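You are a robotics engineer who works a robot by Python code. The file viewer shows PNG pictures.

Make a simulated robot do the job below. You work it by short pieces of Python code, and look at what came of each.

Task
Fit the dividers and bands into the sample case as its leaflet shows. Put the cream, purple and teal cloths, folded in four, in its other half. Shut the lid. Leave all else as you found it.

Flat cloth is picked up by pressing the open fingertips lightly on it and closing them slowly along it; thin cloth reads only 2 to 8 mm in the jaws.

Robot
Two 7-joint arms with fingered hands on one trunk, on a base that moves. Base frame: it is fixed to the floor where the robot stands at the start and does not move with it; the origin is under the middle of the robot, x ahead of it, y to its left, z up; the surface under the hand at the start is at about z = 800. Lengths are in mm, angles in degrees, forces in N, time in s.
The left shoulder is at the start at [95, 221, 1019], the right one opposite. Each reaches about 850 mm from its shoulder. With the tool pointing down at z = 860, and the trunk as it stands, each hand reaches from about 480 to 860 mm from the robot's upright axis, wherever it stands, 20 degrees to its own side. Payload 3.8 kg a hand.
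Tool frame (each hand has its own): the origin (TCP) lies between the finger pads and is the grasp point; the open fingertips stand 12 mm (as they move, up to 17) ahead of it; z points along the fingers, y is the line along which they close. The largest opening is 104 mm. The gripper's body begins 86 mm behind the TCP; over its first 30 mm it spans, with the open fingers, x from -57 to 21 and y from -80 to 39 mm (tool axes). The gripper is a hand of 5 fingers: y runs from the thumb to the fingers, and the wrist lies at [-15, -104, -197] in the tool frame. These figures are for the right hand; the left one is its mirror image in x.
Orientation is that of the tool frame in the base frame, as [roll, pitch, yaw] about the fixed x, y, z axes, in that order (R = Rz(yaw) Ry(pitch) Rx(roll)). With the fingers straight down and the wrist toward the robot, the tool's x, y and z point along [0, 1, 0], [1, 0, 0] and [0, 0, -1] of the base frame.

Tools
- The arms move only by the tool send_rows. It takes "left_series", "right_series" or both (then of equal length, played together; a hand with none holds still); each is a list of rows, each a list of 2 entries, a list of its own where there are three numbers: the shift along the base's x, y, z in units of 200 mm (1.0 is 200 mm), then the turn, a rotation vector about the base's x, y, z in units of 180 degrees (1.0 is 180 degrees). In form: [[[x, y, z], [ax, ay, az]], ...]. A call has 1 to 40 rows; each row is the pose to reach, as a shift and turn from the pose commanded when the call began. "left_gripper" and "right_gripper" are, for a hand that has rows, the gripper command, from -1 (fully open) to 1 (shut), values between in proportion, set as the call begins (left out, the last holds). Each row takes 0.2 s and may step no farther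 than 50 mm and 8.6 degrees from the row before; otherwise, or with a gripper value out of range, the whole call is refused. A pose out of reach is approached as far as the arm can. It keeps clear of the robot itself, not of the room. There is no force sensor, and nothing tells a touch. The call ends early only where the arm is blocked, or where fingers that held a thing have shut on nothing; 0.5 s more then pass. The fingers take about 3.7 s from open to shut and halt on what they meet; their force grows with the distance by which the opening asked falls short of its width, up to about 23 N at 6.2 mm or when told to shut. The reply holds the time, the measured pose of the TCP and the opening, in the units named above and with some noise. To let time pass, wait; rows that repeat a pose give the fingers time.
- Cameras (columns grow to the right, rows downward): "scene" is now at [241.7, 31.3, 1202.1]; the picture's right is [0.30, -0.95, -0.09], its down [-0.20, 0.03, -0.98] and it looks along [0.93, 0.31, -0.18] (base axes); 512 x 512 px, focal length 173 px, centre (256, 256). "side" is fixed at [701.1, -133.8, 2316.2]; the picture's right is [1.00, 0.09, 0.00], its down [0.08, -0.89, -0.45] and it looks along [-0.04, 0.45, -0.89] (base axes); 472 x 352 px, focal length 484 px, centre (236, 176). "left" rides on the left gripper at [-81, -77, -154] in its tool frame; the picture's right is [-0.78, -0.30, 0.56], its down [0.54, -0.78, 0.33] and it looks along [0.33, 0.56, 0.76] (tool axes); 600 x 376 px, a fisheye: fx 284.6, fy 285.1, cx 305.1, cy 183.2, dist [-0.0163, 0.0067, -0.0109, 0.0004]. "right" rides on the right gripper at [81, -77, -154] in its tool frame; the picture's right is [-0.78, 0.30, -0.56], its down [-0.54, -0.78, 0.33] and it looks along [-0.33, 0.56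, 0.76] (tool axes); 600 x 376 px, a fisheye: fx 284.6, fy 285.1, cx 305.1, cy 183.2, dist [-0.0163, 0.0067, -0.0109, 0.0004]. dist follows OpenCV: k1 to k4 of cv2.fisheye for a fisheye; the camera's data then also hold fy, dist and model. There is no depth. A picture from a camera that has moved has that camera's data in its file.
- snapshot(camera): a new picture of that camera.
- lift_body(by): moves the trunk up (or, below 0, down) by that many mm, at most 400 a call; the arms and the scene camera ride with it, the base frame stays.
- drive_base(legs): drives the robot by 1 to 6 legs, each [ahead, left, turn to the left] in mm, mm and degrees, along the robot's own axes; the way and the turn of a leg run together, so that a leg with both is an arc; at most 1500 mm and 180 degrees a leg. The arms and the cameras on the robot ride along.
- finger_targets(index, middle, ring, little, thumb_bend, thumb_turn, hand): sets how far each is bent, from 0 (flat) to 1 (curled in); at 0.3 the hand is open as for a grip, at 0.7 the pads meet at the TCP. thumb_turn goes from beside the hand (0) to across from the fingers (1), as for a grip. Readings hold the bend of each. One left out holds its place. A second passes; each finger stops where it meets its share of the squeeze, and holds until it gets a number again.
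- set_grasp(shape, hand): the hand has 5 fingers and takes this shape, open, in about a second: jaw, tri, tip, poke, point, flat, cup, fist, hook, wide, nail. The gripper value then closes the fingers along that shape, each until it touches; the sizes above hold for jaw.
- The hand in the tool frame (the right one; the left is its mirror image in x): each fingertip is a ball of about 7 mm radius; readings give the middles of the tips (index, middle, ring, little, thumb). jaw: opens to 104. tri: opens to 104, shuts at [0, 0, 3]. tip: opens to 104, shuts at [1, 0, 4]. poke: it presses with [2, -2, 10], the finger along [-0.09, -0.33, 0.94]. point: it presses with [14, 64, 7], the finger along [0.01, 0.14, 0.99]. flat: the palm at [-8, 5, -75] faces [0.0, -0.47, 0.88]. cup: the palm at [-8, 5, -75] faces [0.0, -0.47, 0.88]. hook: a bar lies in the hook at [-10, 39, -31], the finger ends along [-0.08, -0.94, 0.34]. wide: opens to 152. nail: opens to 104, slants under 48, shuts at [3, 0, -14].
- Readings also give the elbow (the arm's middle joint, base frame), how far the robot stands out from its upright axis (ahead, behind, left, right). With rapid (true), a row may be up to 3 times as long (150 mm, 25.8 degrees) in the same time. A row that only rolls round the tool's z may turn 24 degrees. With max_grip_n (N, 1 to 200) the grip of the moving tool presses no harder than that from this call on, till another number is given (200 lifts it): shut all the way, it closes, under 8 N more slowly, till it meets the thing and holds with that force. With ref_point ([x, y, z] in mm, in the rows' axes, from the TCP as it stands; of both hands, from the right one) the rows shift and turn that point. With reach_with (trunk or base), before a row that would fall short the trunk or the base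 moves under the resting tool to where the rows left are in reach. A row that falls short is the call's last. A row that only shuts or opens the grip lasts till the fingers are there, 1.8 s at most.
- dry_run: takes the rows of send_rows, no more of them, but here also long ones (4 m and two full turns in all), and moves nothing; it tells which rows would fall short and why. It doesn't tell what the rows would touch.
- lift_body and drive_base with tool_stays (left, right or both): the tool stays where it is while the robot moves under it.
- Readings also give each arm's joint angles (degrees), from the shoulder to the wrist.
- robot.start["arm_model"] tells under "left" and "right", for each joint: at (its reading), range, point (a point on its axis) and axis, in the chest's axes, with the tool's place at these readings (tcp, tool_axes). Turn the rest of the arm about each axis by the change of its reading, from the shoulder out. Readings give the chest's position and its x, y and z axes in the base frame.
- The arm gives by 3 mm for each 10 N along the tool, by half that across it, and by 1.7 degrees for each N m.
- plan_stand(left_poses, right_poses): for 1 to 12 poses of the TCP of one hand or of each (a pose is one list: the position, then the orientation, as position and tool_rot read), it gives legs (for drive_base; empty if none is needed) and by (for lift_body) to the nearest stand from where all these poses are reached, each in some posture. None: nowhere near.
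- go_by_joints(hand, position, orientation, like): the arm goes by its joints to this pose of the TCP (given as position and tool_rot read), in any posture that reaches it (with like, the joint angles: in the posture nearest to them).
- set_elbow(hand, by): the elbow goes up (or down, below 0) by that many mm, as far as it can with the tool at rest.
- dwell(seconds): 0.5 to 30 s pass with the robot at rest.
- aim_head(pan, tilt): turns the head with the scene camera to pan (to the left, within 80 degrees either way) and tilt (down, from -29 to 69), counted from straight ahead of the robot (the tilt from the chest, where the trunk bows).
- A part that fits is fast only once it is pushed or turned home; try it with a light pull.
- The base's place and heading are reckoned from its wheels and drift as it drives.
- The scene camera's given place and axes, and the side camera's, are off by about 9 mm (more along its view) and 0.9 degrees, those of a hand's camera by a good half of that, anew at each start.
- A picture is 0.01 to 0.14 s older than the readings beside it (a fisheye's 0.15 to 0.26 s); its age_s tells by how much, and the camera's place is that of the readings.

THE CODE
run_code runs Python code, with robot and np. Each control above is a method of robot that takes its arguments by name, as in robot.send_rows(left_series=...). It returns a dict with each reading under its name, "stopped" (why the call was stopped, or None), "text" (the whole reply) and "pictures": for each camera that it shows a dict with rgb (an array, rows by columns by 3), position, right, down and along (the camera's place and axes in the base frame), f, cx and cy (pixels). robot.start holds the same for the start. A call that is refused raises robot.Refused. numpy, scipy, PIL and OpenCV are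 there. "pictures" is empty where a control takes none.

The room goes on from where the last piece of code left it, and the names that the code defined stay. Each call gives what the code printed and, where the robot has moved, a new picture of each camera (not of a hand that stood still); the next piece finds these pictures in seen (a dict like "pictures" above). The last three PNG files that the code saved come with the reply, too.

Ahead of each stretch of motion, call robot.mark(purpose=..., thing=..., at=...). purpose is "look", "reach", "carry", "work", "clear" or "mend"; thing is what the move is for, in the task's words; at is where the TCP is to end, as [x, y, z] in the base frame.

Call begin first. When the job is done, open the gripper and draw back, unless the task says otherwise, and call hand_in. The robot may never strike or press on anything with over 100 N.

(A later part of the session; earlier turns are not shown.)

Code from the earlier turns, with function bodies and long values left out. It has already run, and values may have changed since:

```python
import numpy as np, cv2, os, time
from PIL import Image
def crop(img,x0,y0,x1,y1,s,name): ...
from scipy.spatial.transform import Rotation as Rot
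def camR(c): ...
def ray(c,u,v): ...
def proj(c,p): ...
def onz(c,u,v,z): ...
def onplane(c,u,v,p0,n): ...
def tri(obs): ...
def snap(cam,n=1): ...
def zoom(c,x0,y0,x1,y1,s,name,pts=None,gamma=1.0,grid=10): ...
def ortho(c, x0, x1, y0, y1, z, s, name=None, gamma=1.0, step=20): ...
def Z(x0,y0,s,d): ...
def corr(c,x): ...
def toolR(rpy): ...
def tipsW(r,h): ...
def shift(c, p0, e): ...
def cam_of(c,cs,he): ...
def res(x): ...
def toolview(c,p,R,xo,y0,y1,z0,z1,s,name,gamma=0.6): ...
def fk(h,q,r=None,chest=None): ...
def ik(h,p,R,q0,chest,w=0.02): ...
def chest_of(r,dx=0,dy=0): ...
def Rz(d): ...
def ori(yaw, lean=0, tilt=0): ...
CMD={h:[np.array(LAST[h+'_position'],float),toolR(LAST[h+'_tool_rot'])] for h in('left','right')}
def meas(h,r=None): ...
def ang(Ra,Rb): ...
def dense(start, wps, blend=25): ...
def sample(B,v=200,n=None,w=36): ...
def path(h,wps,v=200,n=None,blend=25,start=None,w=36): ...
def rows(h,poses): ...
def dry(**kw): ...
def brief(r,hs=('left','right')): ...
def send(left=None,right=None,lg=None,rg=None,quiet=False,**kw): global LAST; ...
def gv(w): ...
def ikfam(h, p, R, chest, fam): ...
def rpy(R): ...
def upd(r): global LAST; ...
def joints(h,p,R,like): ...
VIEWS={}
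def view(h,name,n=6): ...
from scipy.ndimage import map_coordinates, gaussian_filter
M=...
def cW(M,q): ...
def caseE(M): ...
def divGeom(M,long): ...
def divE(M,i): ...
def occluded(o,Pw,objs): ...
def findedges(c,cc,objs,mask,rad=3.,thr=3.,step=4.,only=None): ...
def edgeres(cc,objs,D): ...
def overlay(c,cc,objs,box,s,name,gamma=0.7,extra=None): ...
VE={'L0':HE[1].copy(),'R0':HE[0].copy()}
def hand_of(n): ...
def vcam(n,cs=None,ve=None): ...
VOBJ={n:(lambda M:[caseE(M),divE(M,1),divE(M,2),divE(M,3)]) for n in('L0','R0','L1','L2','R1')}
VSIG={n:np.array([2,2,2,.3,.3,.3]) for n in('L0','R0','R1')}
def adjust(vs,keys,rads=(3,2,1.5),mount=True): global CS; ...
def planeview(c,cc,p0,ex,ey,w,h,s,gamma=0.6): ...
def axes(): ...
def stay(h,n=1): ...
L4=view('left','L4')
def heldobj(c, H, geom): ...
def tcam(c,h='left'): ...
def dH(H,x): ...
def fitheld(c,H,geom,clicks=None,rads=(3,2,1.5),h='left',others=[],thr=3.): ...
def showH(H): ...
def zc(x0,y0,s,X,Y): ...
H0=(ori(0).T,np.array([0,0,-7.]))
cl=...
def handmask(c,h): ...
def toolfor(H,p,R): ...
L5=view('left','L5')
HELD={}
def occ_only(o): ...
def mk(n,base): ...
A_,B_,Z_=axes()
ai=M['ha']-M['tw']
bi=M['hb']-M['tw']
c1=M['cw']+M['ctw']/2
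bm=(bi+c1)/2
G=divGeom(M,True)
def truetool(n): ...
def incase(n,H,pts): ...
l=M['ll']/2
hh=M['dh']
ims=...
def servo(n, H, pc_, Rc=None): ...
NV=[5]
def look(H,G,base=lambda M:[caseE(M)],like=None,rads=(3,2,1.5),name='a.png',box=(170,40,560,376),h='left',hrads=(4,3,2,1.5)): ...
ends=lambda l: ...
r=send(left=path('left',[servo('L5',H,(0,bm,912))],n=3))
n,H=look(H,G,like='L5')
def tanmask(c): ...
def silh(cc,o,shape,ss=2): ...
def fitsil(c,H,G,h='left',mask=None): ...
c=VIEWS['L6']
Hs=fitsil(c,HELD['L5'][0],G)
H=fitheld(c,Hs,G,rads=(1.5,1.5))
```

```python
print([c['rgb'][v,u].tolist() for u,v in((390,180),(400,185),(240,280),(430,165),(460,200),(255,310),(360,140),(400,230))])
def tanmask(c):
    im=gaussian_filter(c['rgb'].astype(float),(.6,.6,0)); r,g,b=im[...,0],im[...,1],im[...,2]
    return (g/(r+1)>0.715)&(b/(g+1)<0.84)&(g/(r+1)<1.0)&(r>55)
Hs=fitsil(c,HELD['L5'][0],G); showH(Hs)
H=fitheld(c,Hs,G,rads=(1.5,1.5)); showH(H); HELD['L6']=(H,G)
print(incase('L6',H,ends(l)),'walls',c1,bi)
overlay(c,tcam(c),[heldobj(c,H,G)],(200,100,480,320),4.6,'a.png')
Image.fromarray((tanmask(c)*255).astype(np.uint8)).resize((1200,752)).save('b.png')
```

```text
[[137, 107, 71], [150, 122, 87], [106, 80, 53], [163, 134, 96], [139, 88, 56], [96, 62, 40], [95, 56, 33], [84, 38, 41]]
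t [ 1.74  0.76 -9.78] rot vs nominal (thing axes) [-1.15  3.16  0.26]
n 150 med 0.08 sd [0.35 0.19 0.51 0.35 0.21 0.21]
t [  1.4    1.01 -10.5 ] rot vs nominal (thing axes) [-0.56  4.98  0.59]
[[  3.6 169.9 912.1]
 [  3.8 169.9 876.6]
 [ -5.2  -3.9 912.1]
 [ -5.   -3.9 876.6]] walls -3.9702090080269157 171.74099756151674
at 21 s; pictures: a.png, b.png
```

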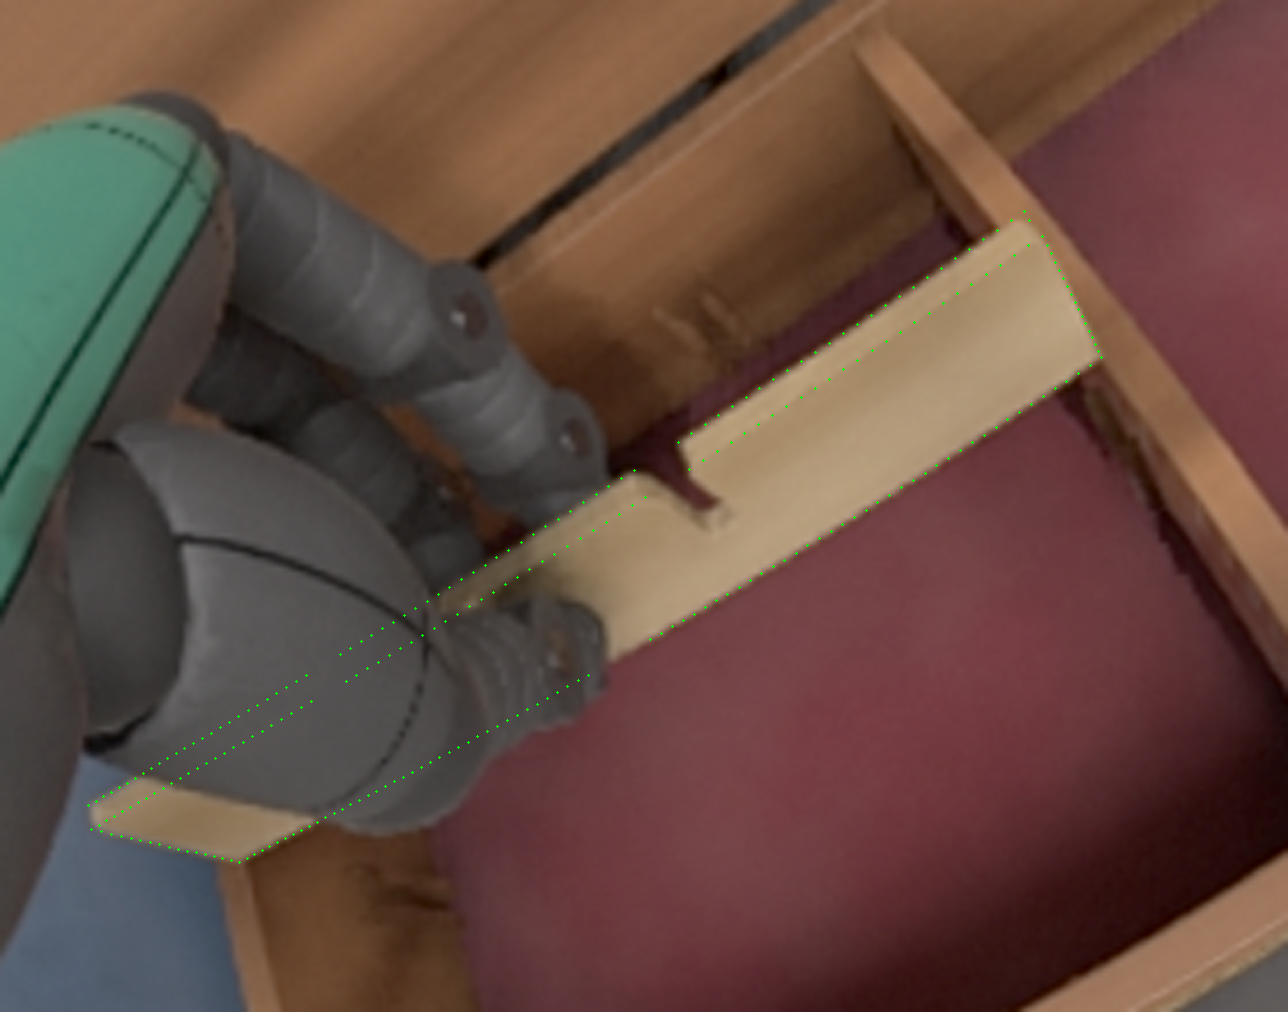

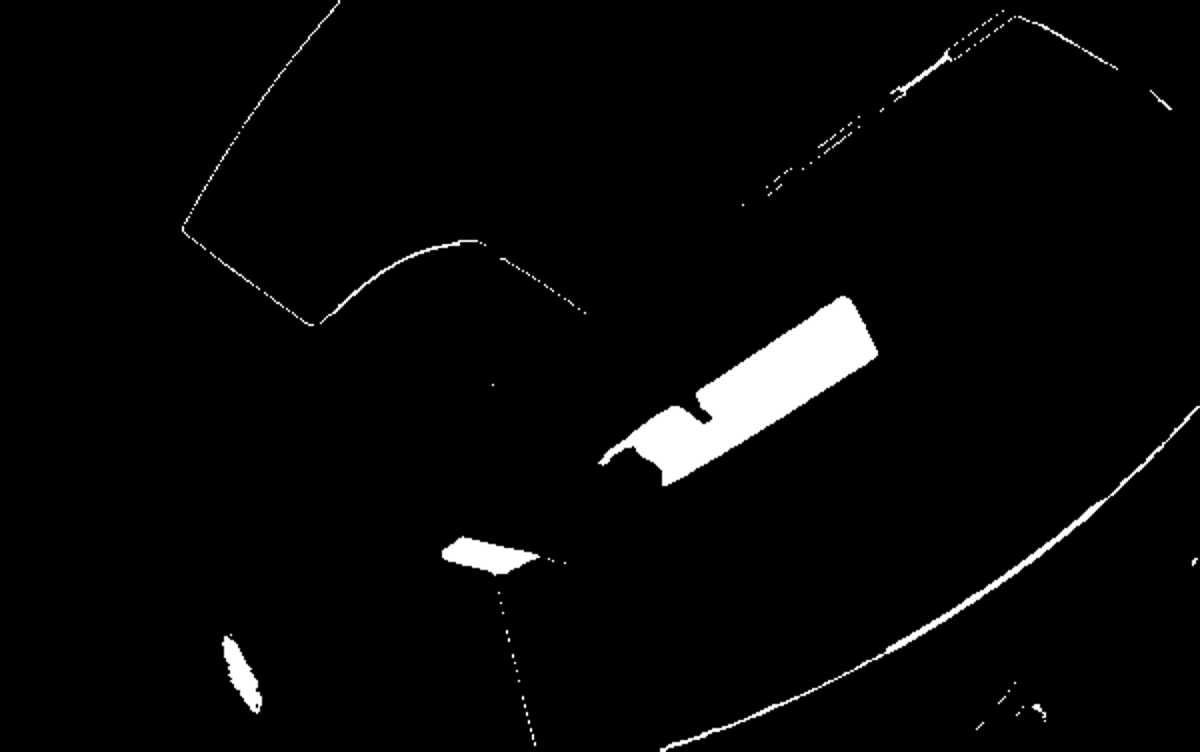

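```python
def look(H,G,base=lambda M:[caseE(M)],like=None,rads=(3,2,1.5),name='a.png',box=(170,40,560,376),h='left',sil=True):
    NV[0]+=1; n='%s%d'%(h[0].upper(),NV[0]); c=view(h,n)
    if like is not None: VE[n]=VE[like].copy()
    if H is not None:
        if sil: H=fitsil(c,H,G)
        H=fitheld(c,H,G,rads=(2,1.5,1.5),h=h); showH(H); HELD[n]=(H,G)
    VOBJ[n]=mk(n,base); VSIG[n]=np.array([3,3,3,.5,.5,.5]); adjust([n],[],rads=rads,mount=False)
    objs=VOBJ[n](M)
    if H is not None: objs[-1]=(G[0],G[1])+objs[-1][2:]
    overlay(c,vcam(n),objs,box,1300/(box[2]-box[0]),name); return n,H
r=send(left=path('left',[servo('L6',H,(0,bm,910))],n=3)); print(r['left_fingertips'])
n,H=look(H,G,like='L6'); print(n,incase(n,H,ends(l)),'walls',c1,bi)
```

```text
t 22.1 stopped None
left [650.4 295.5 901. ] err [ 0.3 -0.2 -0.5] [0.1 0.3 0.2] grip 0.4 tri q [124.9, 62.8, -100.2, 99.9, 68.0, -64.4, 48.8] elbow [249.1, 466.8, 1062.0]
[[-8.3, 7.2, 3.6], [12.2, 4.5, 4.3], [25.1, -4.2, -64.9], [36.9, -6.6, -71.6], [0.8, -6.7, 2.7]]
n 155 med 0.1 sd [0.33 0.23 0.46 0.36 0.21 0.22]
t [  1.79   1.32 -10.75] rot vs nominal (thing axes) [0.44 4.97 3.42]
{}
[[-1.18  1.11 -3.2  -0.01 -0.35 -0.21]
 [-6.13  3.26  2.44 -0.13 -0.13 -0.69]]
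L7 [-0.33  1.18 -2.1   0.   -0.21 -0.58] 550 med 0.14
L7 [[ -3.9 172.1 911. ]
 [ -3.8 172.6 875.5]
 [  3.9  -1.8 908.4]
 [  4.   -1.2 872.9]] walls -3.9702090080269157 171.74099756151674
at 22 s; pictures: scene, left, side, a.png
```

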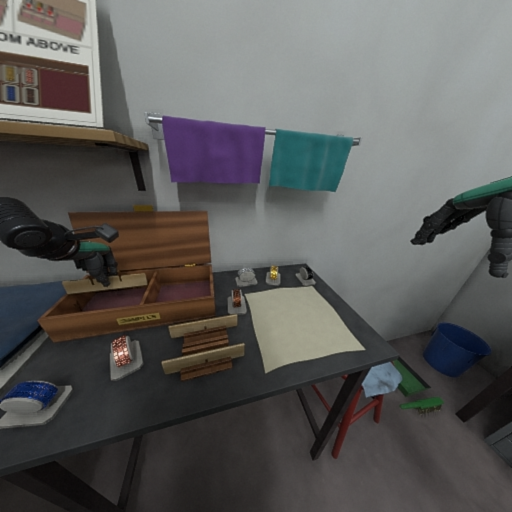

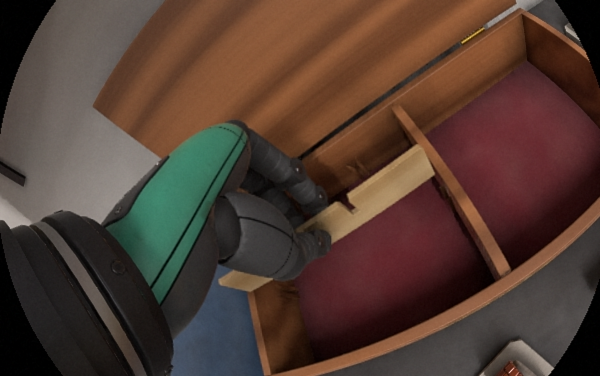

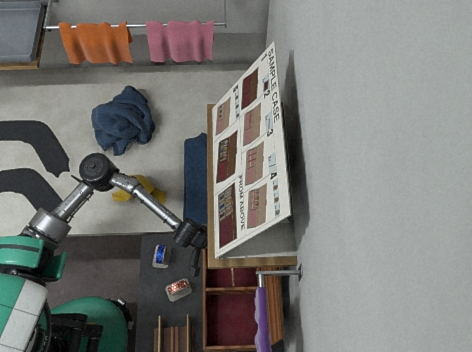

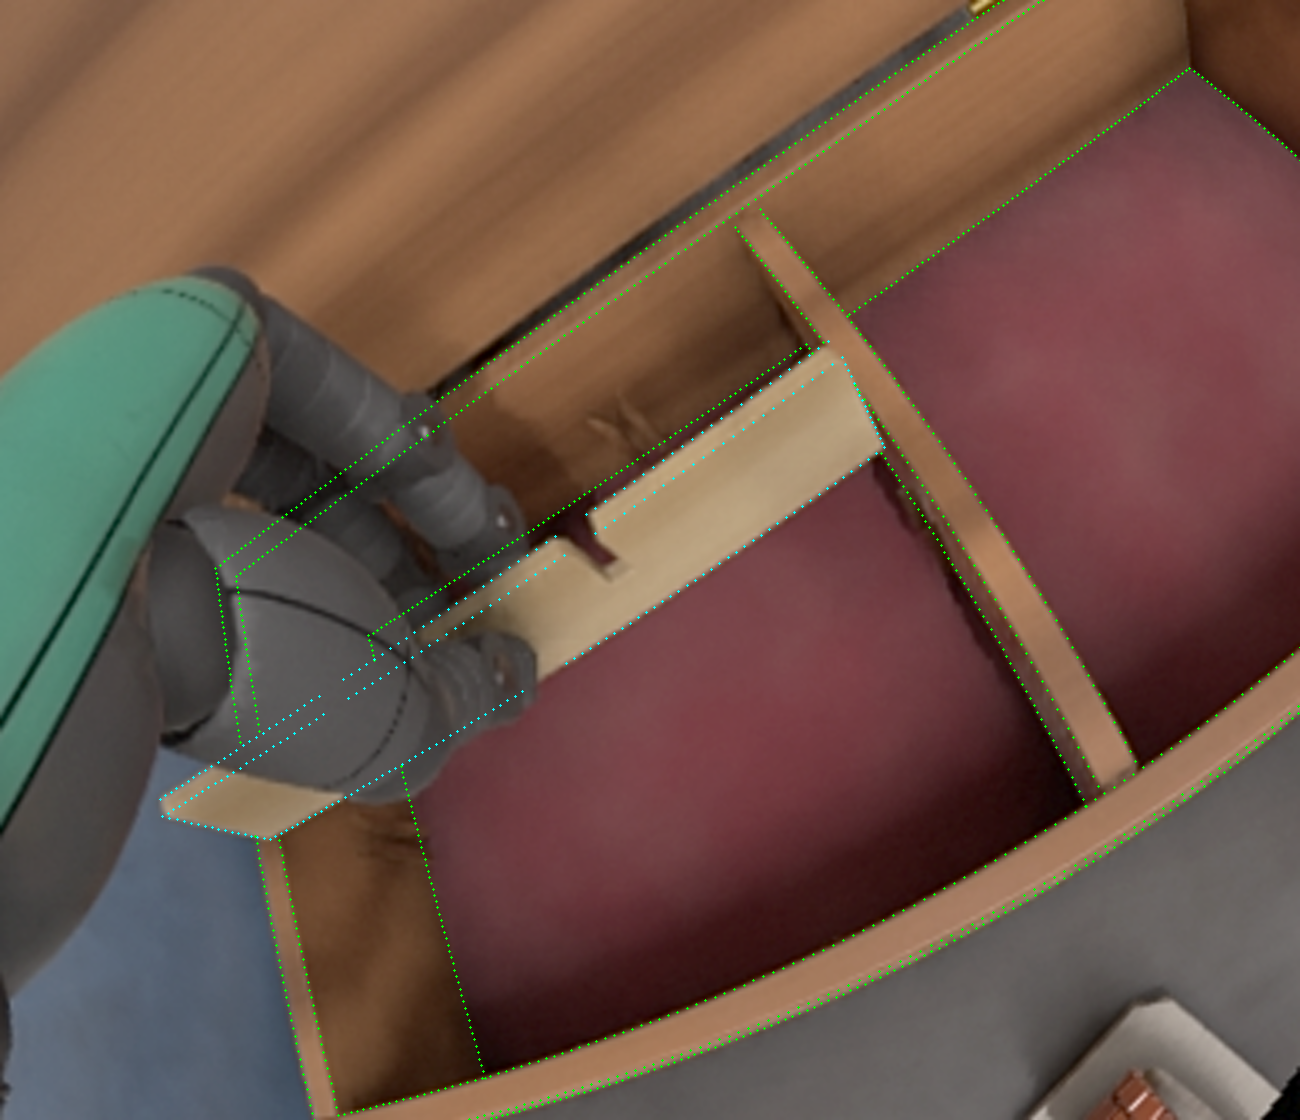

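```python
Hm=dH(H,np.array([0,0,0,-0.5,0,-1.4]))
r=send(left=path('left',[servo('L7',Hm,(0,bm,910.5))],n=3),max_grip_n=8); print(r['left_fingertips'],r['left_bend'])
n,H=look(H,G,like='L7'); print(n,incase(n,H,ends(l)),'walls',c1,bi)
```

```text
t 23.1 stopped None
left [650.8 294.4 901.6] err [ 0.7  0.  -0.7] [-0.   0.2  0.2] grip 0.0 tri q [124.6, 63.0, -99.9, 99.5, 69.1, -63.5, 47.2] elbow [248.1, 468.2, 1061.9]
[[-8.0, 4.9, 2.7], [8.1, 7.6, 5.3], [25.1, -4.2, -64.9], [36.9, -6.6, -71.6], [1.8, -8.3, 2.6]] [0.71, 0.7, 1.0, 1.0, 0.7, 1.0]
n 149 med 0.11 sd [0.32 0.12 0.5  0.32 0.21 0.17]
t [ 1.96  0.95 -9.4 ] rot vs nominal (thing axes) [-1.74  4.83 -3.61]
{}
[[-1.18  1.11 -3.2  -0.01 -0.35 -0.21]
 [-6.13  3.26  2.44 -0.13 -0.13 -0.69]]
L8 [ 0.1   1.   -2.08  0.    0.27  0.03] 570 med 0.16
L8 [[  8.4 170.7 906.7]
 [  8.1 169.8 871.2]
 [ -7.2  -2.6 911.2]
 [ -7.4  -3.5 875.7]] walls -3.9702090080269157 171.74099756151674
at 23 s; pictures: scene, side, a.png
```

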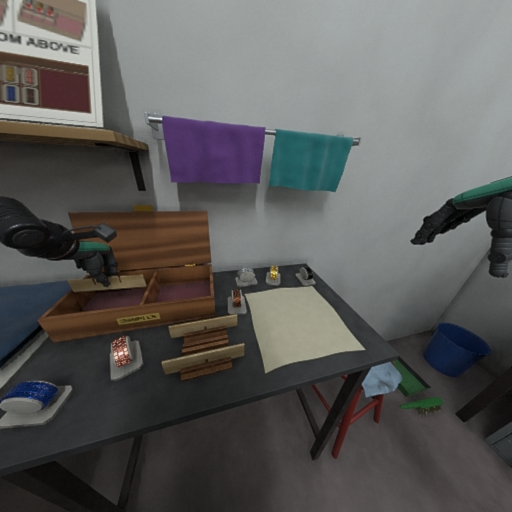

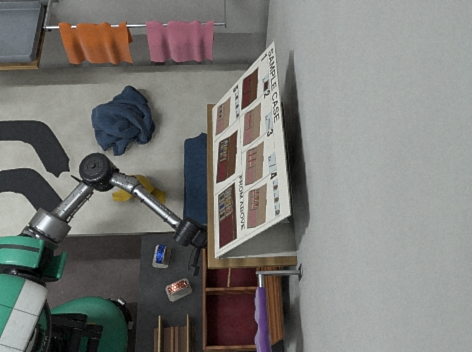

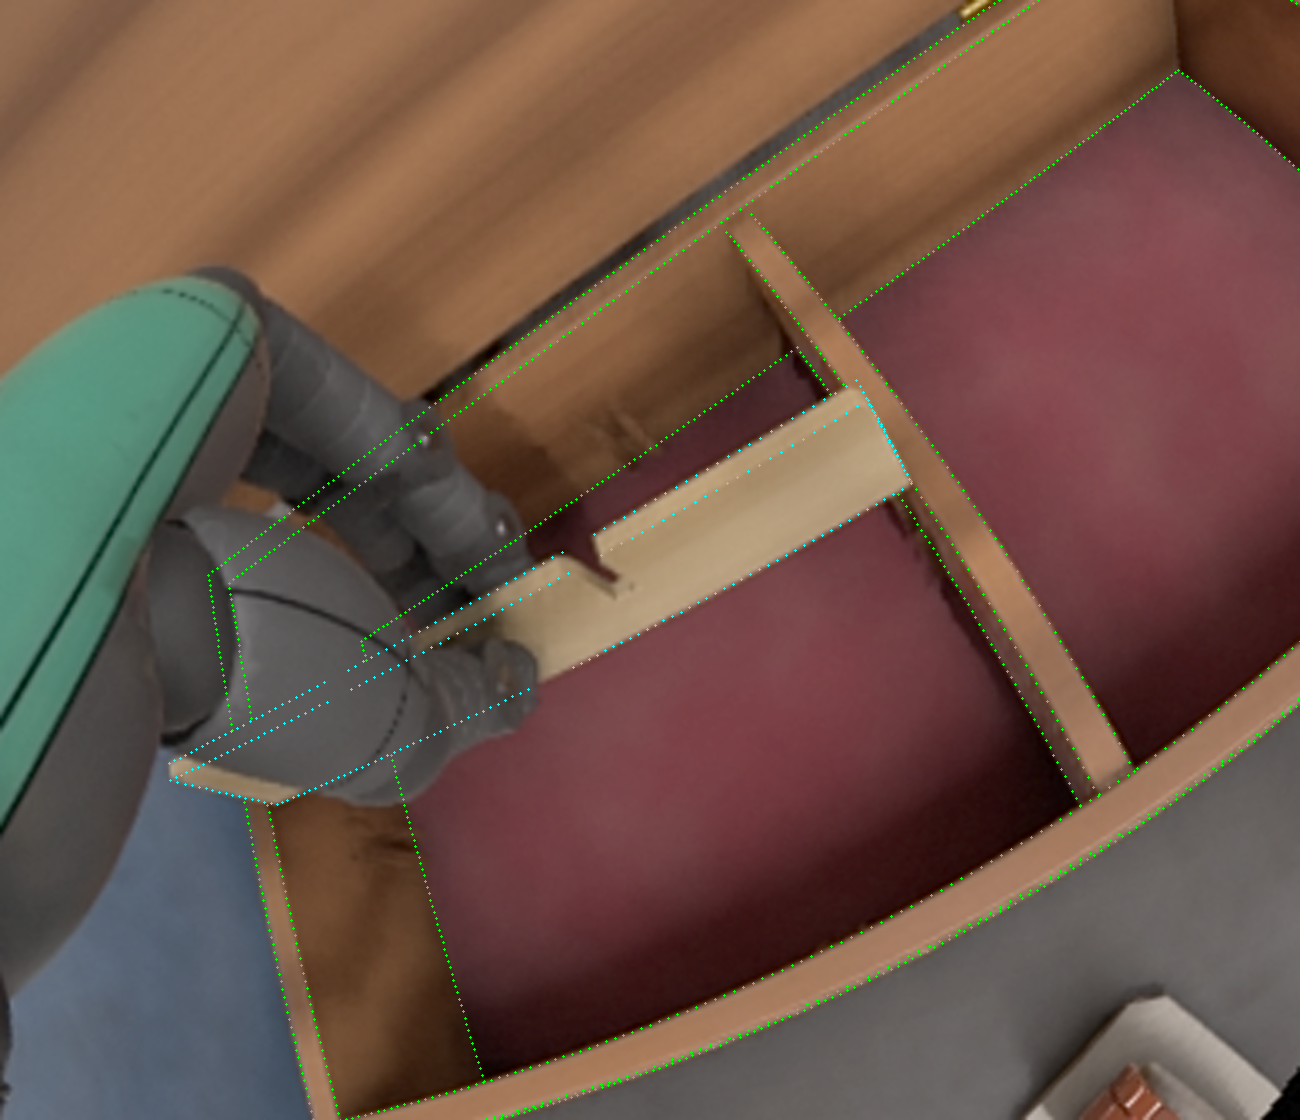

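```python
r=upd(robot.dwell(seconds=0.6)); print(r['t'],r['left_fingertips'],r['left_bend'],r['left_grip_width'])
n,H=look(H,G,like='L8'); print(n,incase(n,H,ends(l)),'walls',c1,bi)
```

```text
23.7 [[-8.1, 5.8, 3.3], [9.0, 6.8, 3.9], [25.1, -4.2, -64.9], [36.9, -6.6, -71.6], [1.2, -7.6, 2.7]] [0.71, 0.7, 1.0, 1.0, 0.69, 1.0] 0.4
n 148 med 0.09 sd [0.32 0.11 0.5  0.31 0.21 0.17]
t [ 1.87  1.03 -9.58] rot vs nominal (thing axes) [-2.63  4.71 -3.72]
{}
[[-1.18  1.11 -3.2  -0.01 -0.35 -0.21]
 [-6.13  3.26  2.44 -0.13 -0.13 -0.69]]
L9 [ 0.24  0.53 -2.45  0.02  0.29  0.03] 571 med 0.15
L9 [[  8.8 170.  905.3]
 [  8.6 168.6 869.8]
 [ -7.5  -3.1 912.4]
 [ -7.7  -4.5 876.9]] walls -3.9702090080269157 171.74099756151674
at 24 s; pictures: scene, side, a.png
```

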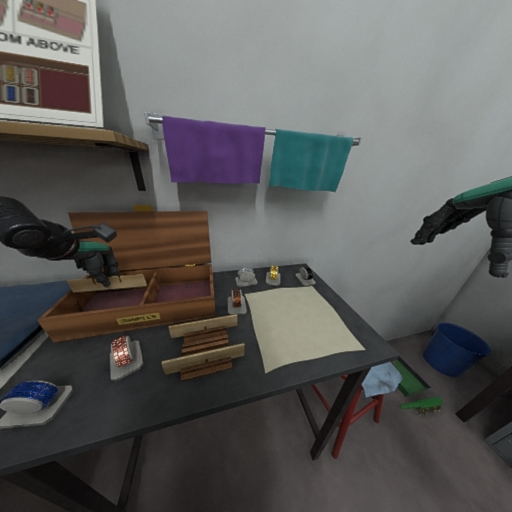

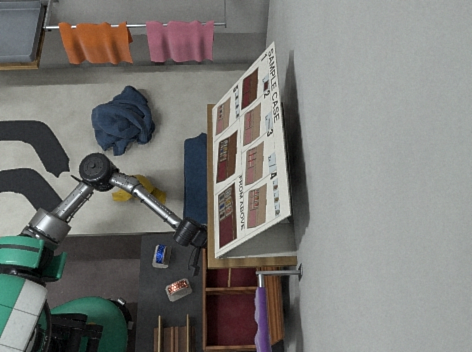

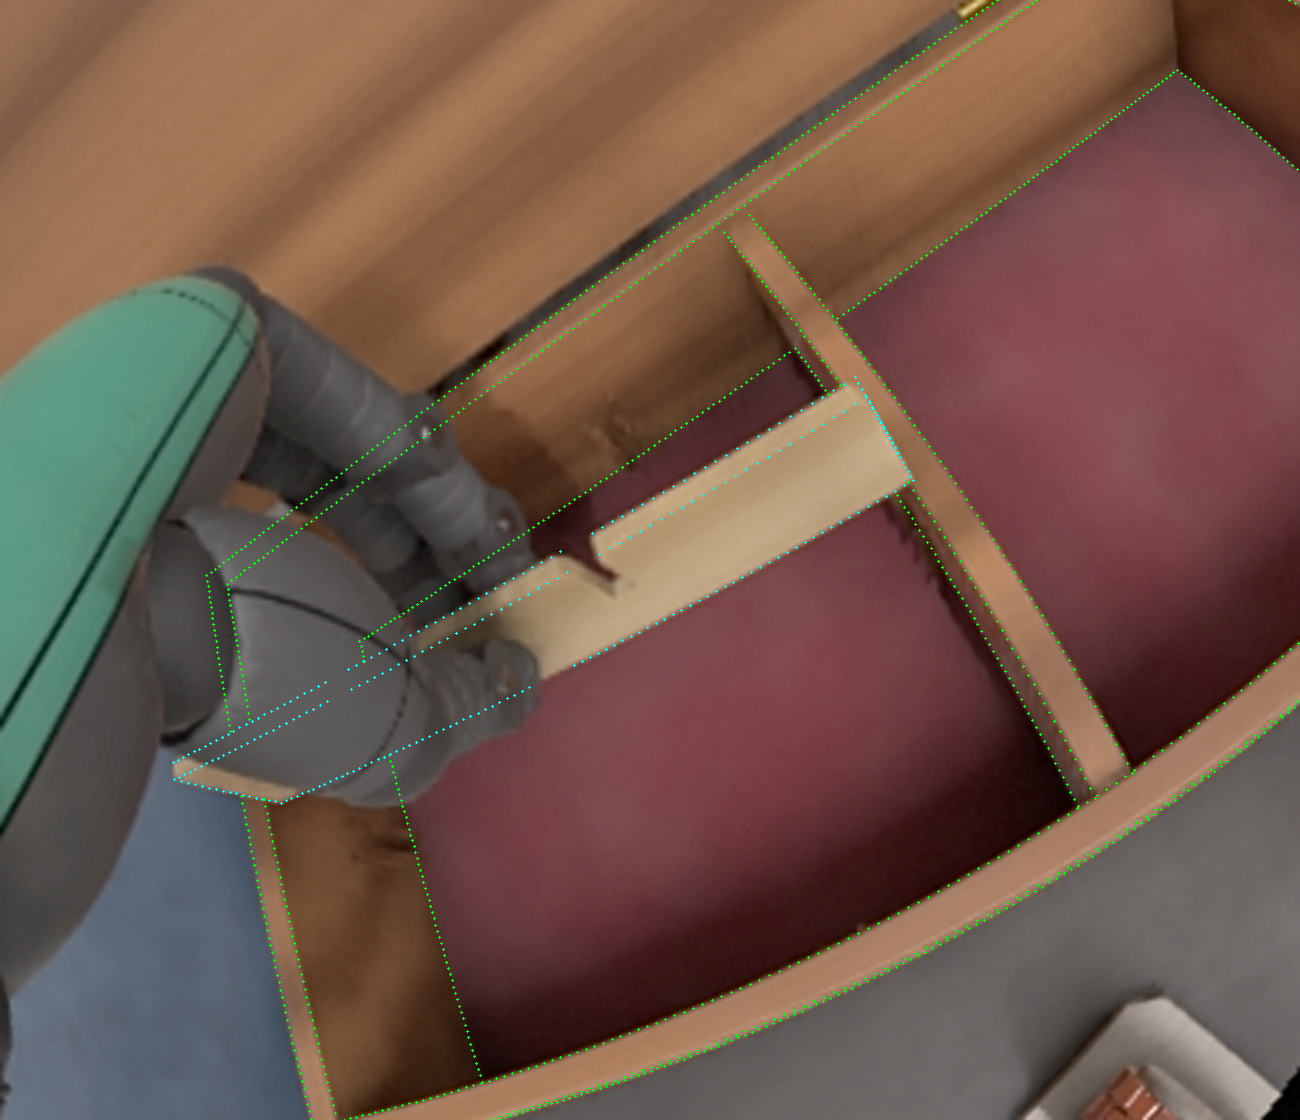

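```python
Rx=lambda d: Rot.from_euler('x',d,degrees=True).as_matrix()
Ry=lambda d: Rot.from_euler('y',d,degrees=True).as_matrix()
a=servo('L9',H,(0,bm,907.5),Rx(-0.5)); b=servo('L9',H,(0,bm,885),Rx(0))
r=send(left=path('left',[a],n=2)+path('left',[b],start=a,n=5)); print(r['left_fingertips'],r['left_bend'])
n,H=look(H,G,like='L9'); print(n,incase(n,H,ends(l)),'walls',c1,bi)
```

```text
t 25.6 stopped None
left [650.3 295.  877.8] err [ 0.7 -0.1 -0.5] [-0.3 -0.2 -0.1] grip 0.0 tri q [122.5, 61.8, -101.1, 101.3, 62.0, -65.8, 55.9] elbow [254.9, 465.0, 1056.9]
[[-9.2, 6.3, 2.1], [9.0, 5.7, 3.5], [25.1, -4.2, -64.9], [36.9, -6.6, -71.6], [-0.2, -9.7, 3.2]] [0.7, 0.7, 1.0, 1.0, 0.7, 1.0]
n 151 med 0.11 sd [0.32 0.12 0.49 0.32 0.21 0.18]
t [ 1.95  1.4  -8.74] rot vs nominal (thing axes) [-2.01  4.66 -2.58]
{}
[[-1.18  1.11 -3.2  -0.01 -0.35 -0.21]
 [-6.13  3.26  2.44 -0.13 -0.13 -0.69]]
L10 [-0.15  0.17 -2.22  0.12  0.2   0.01] 440 med 0.17
L10 [[ -1.5 170.6 885. ]
 [ -1.2 170.8 849.5]
 [  1.6  -3.4 883.9]
 [  1.9  -3.2 848.4]] walls -3.9702090080269157 171.74099756151674
at 26 s; pictures: scene, left, side, a.png
```

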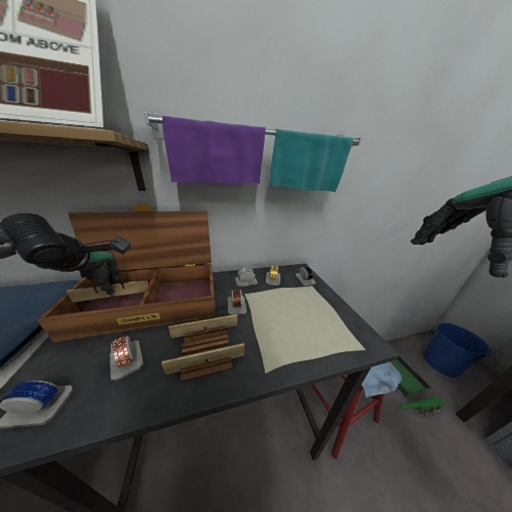

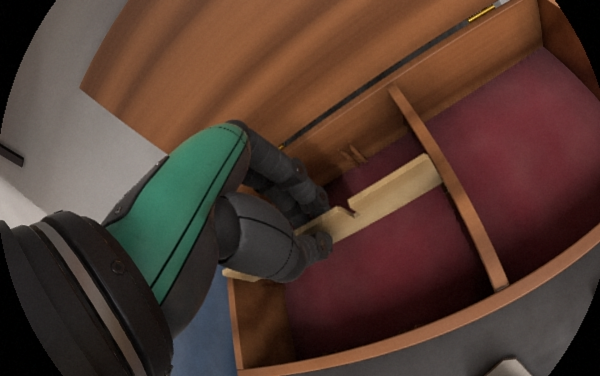

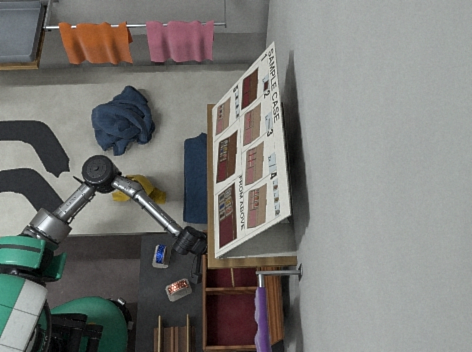

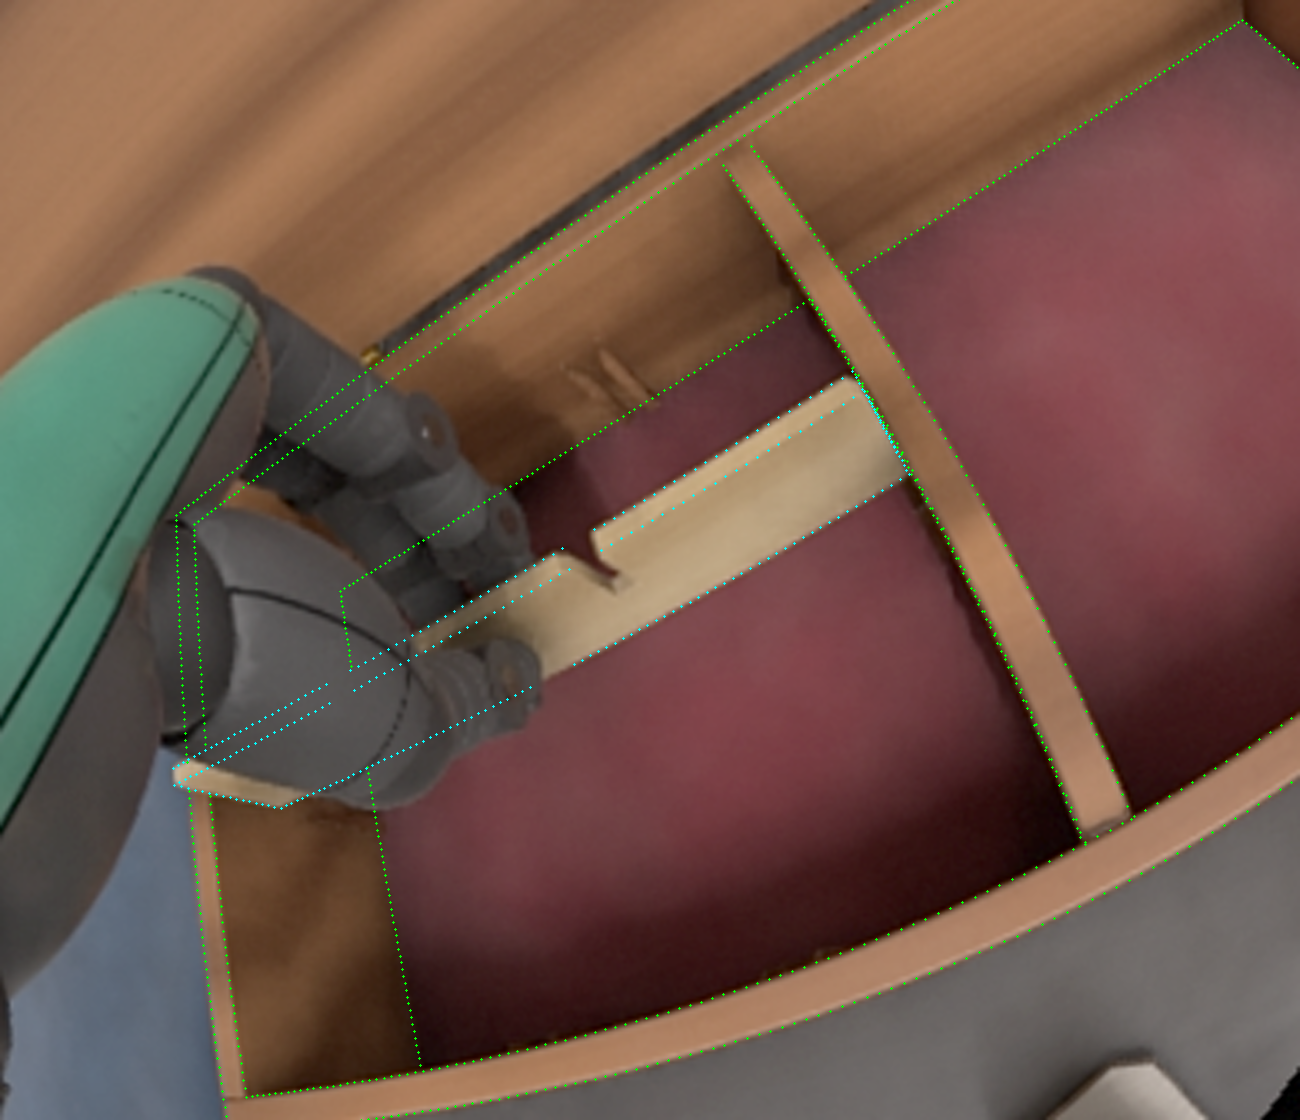

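```python
a=servo('L10',H,(0,bm,882.5)); b=servo('L10',H,(0,bm,864))
r=send(left=path('left',[a],n=1)+path('left',[b],start=a,n=4)); print(r['left_fingertips'],r['left_bend'])
n,H=look(H,G,like='L10'); print(n,incase(n,H,ends(l)),'walls',c1,bi)
```

```text
t 27.1 stopped None
left [650.5 295.1 862.1] err [ 1.1 -0.2  4.2] [-0.1 -0.3 -0. ] grip 0.6 tri q [120.5, 62.1, -101.2, 101.1, 61.4, -63.7, 55.4] elbow [253.8, 465.0, 1051.0]
[[-9.2, 6.3, 2.1], [8.5, 4.6, 3.4], [25.1, -4.2, -64.9], [36.9, -6.6, -71.6], [-1.6, -9.1, 2.2]] [0.7, 0.71, 1.0, 1.0, 0.7, 1.0]
n 152 med 0.11 sd [0.32 0.21 0.55 0.36 0.19 0.19]
t [  2.06  -0.34 -16.92] rot vs nominal (thing axes) [-0.68 -0.36  2.75]
{}
[[-1.18  1.11 -3.2  -0.01 -0.35 -0.21]
 [-6.13  3.26  2.44 -0.13 -0.13 -0.69]]
L11 [-0.06  0.28 -1.83  0.06  0.18 -0.03] 410 med 0.21
L11 [[-10.1 170.1 878.8]
 [ -6.9 171.1 843.4]
 [  6.1  -3.1 875.5]
 [  9.3  -2.1 840.2]] walls -3.9702090080269157 171.74099756151674
at 27 s; pictures: scene, left, side, a.png
```

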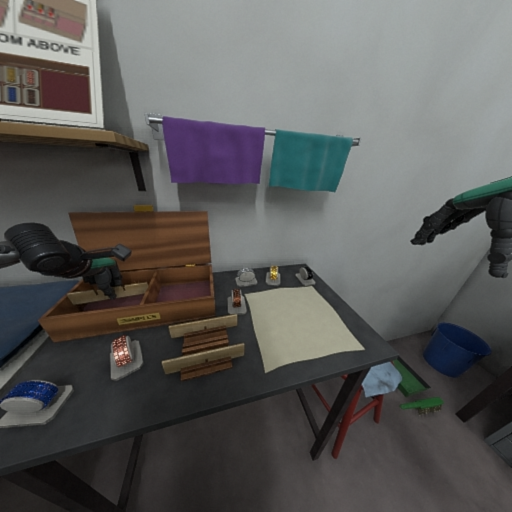

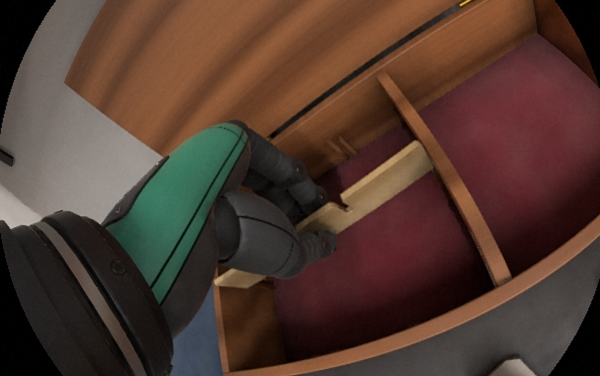

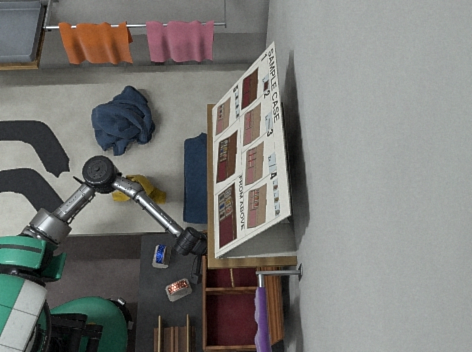

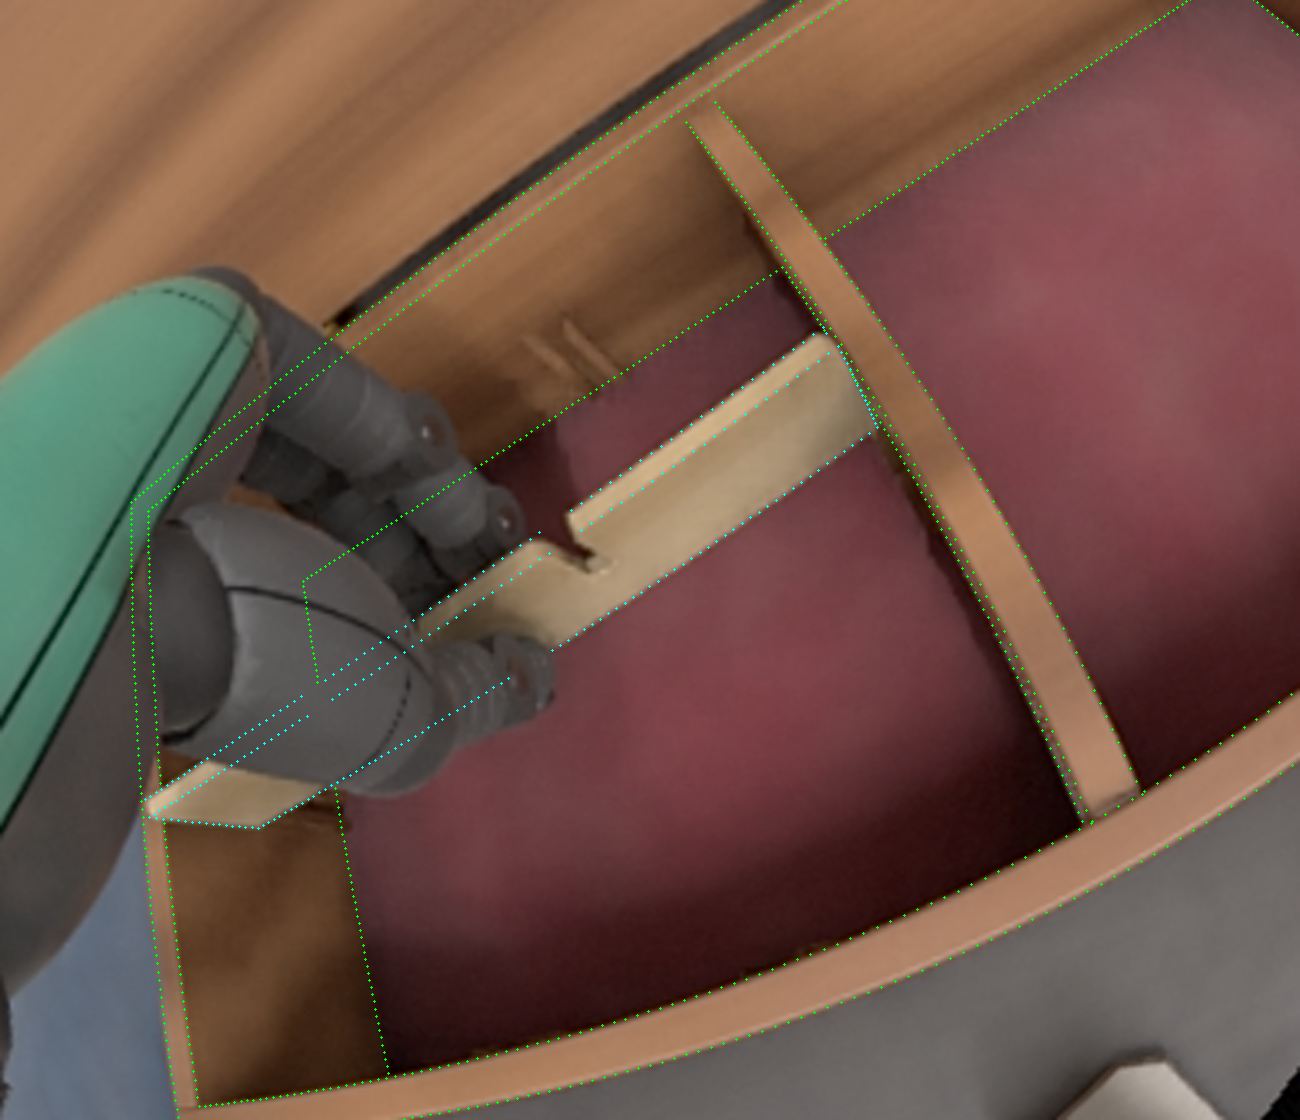

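```python
def servo(n,H,pc_,Rc=None,bias=(0.5,-0.1,-0.5)):
    # command that brings the held thing to pc_, Rc (case frame); based on the measured pose so that a load on the arm does not count
    Rw=Rz(M['cth'])@(np.eye(3) if Rc is None else Rc); pd_,Rd=toolfor(H,cW(M,pc_),Rw); pt,Rt=truetool(n); c=VIEWS[n]
    return c['tp']+pd_-pt-np.array(bias),Rd@Rt.T@c['tR']
robot.mark(purpose='mend',thing='long divider',at=[650,295,870])
up=(CMD['left'][0]+[0,0,10],CMD['left'][1])
a=servo('L11',H,(0,bm,886),Rx(2.6))
r=send(left=[up]+path('left',[a],start=up,n=3)); print(r['left_fingertips'],r['left_bend'])
n,H=look(H,G,like='L11'); print(n,incase(n,H,ends(l)),'walls',c1,bi)
```

```text
t 28.4 stopped None
left [650.8 295.4 871.5] err [ 0.6 -0.5  0.2] [ 0.1 -0.   0.3] grip 0.0 tri q [123.4, 59.5, -102.3, 95.8, 70.8, -65.1, 44.4] elbow [263.1, 458.1, 1062.3]
[[-9.3, 6.3, 4.2], [8.6, 5.8, 4.1], [25.1, -4.2, -64.9], [36.9, -6.6, -71.6], [-0.5, -9.4, 3.4]] [0.7, 0.7, 1.0, 1.0, 0.69, 1.0]
n 138 med 0.08 sd [0.39 0.17 0.47 0.34 0.25 0.22]
t [  2.15   2.03 -17.53] rot vs nominal (thing axes) [-2.05  6.41  2.24]
{}
[[-1.18  1.11 -3.2  -0.01 -0.35 -0.21]
 [-6.13  3.26  2.44 -0.13 -0.13 -0.69]]
L12 [-0.15  0.22 -1.96  0.08  0.04 -0.06] 469 med 0.16
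L12 [[  2.4 170.3 889.4]
 [ -1.7 171.3 854.1]
 [  2.1  -3.6 884.9]
 [ -2.   -2.7 849.6]] walls -3.9702090080269157 171.74099756151674
at 28 s; pictures: scene, left, side, a.png
```

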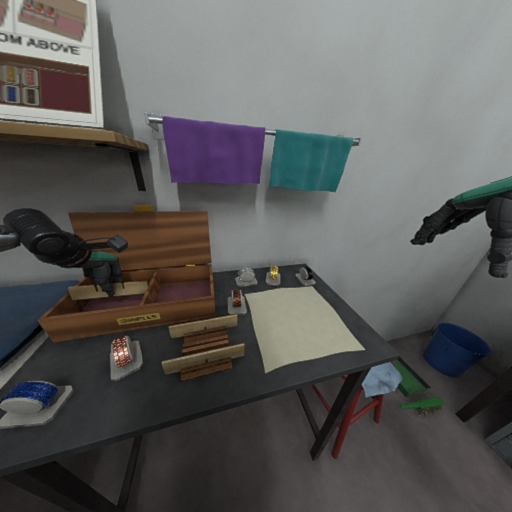

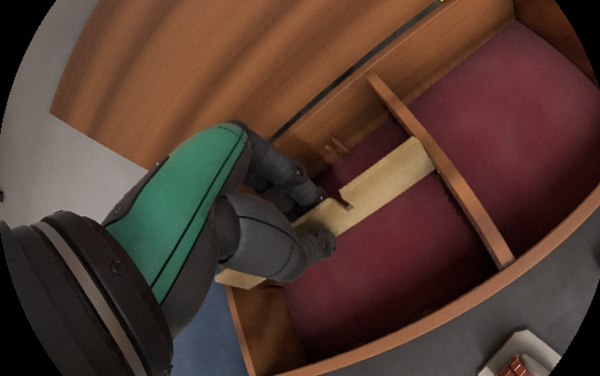

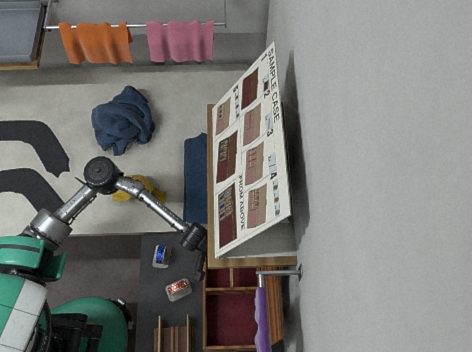

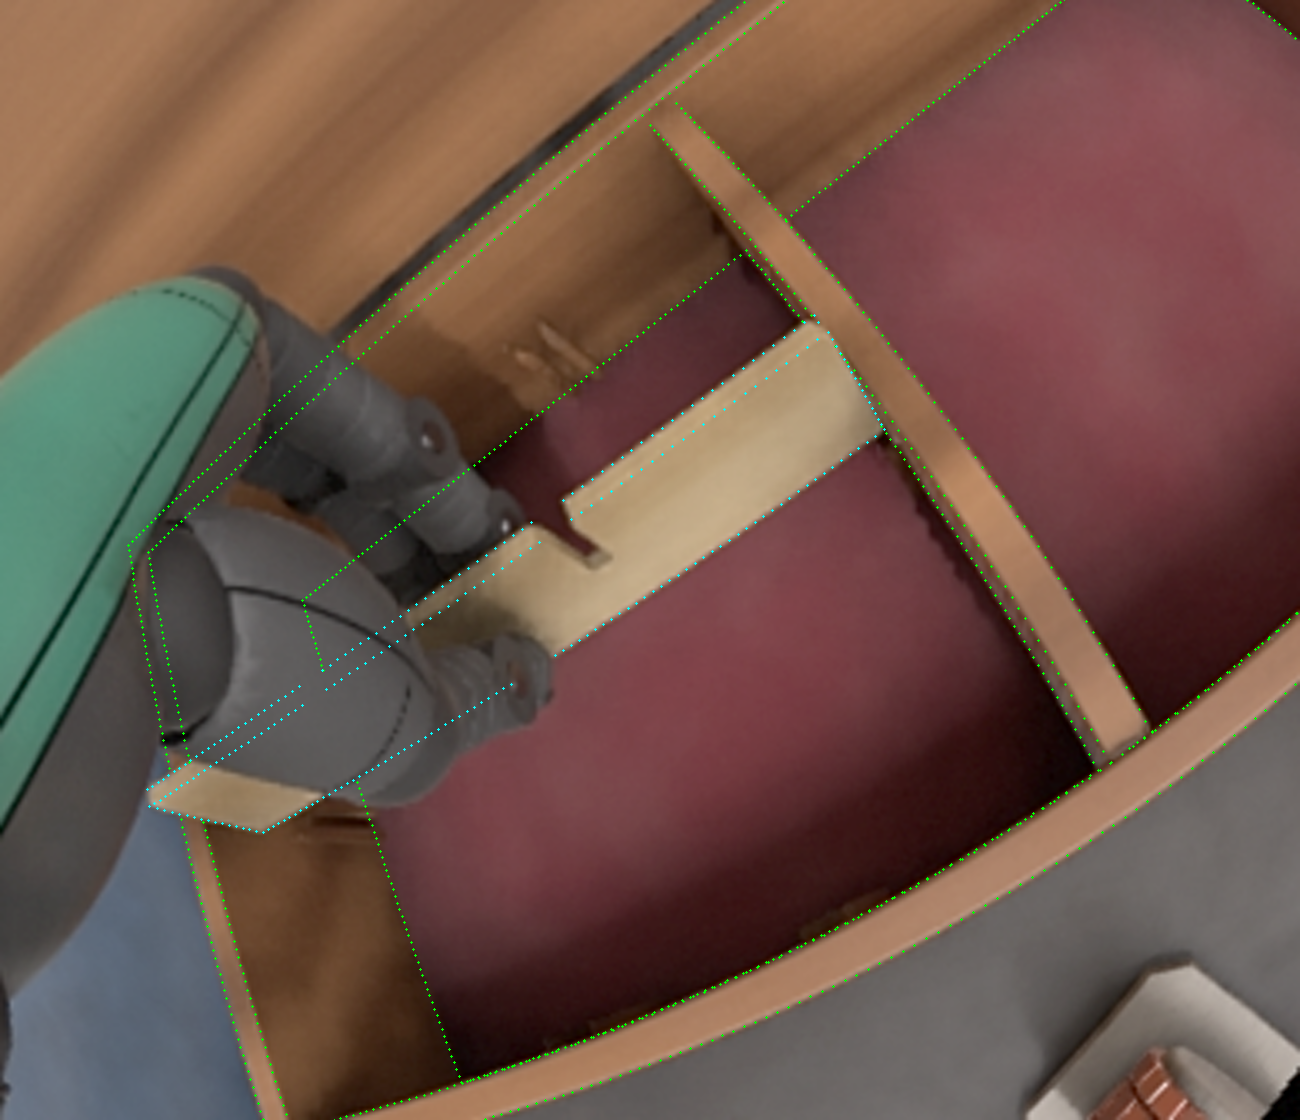

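```python
robot.mark(purpose='work',thing='long divider',at=[650,295,831])
def bot(n,H,pb,Rc):  # place the middle of the lower edge at pb
    return servo(n,H,np.array(pb,float)+Rc@np.array([0,0,M['dh']]),Rc)
a=bot('L12',H,(0,bm,847),Rx(1.2)@Ry(4)); b=bot('L12',H,(0,bm,838),Rx(0.8)@Ry(1))
r=send(left=[a,b]); print(r['left_fingertips'],r['left_bend'])
n,H=look(H,G,like='L12'); print(n,incase(n,H,ends(l)),'walls',c1,bi)
```

```text
t 29.2 stopped None
left [651.1 295.5 857.8] err [ 0.7  0.2 -0.4] [ 0.   0.1 -0.1] grip 0.0 tri q [121.5, 62.9, -103.1, 101.2, 62.8, -60.1, 50.3] elbow [249.9, 467.8, 1052.1]
[[-9.3, 6.3, 4.2], [8.6, 5.8, 4.1], [25.1, -4.2, -64.9], [36.9, -6.6, -71.6], [-0.3, -7.9, 3.0]] [0.7, 0.7, 1.0, 1.0, 0.69, 1.0]
n 142 med 0.1 sd [0.38 0.17 0.47 0.32 0.24 0.22]
t [  2.45   2.55 -17.12] rot vs nominal (thing axes) [-1.7   6.79  1.89]
{}
[[-1.18  1.11 -3.2  -0.01 -0.35 -0.21]
 [-6.13  3.26  2.44 -0.13 -0.13 -0.69]]
L13 [ 0.27  0.15 -0.02  0.07  0.86  0.04] 438 med 0.19
L13 [[  2.6 170.8 877.1]
 [  1.2 171.6 841.6]
 [  1.6  -3.2 873.2]
 [  0.2  -2.4 837.7]] walls -3.9702090080269157 171.74099756151674
at 29 s; pictures: scene, left, side, a.png
```

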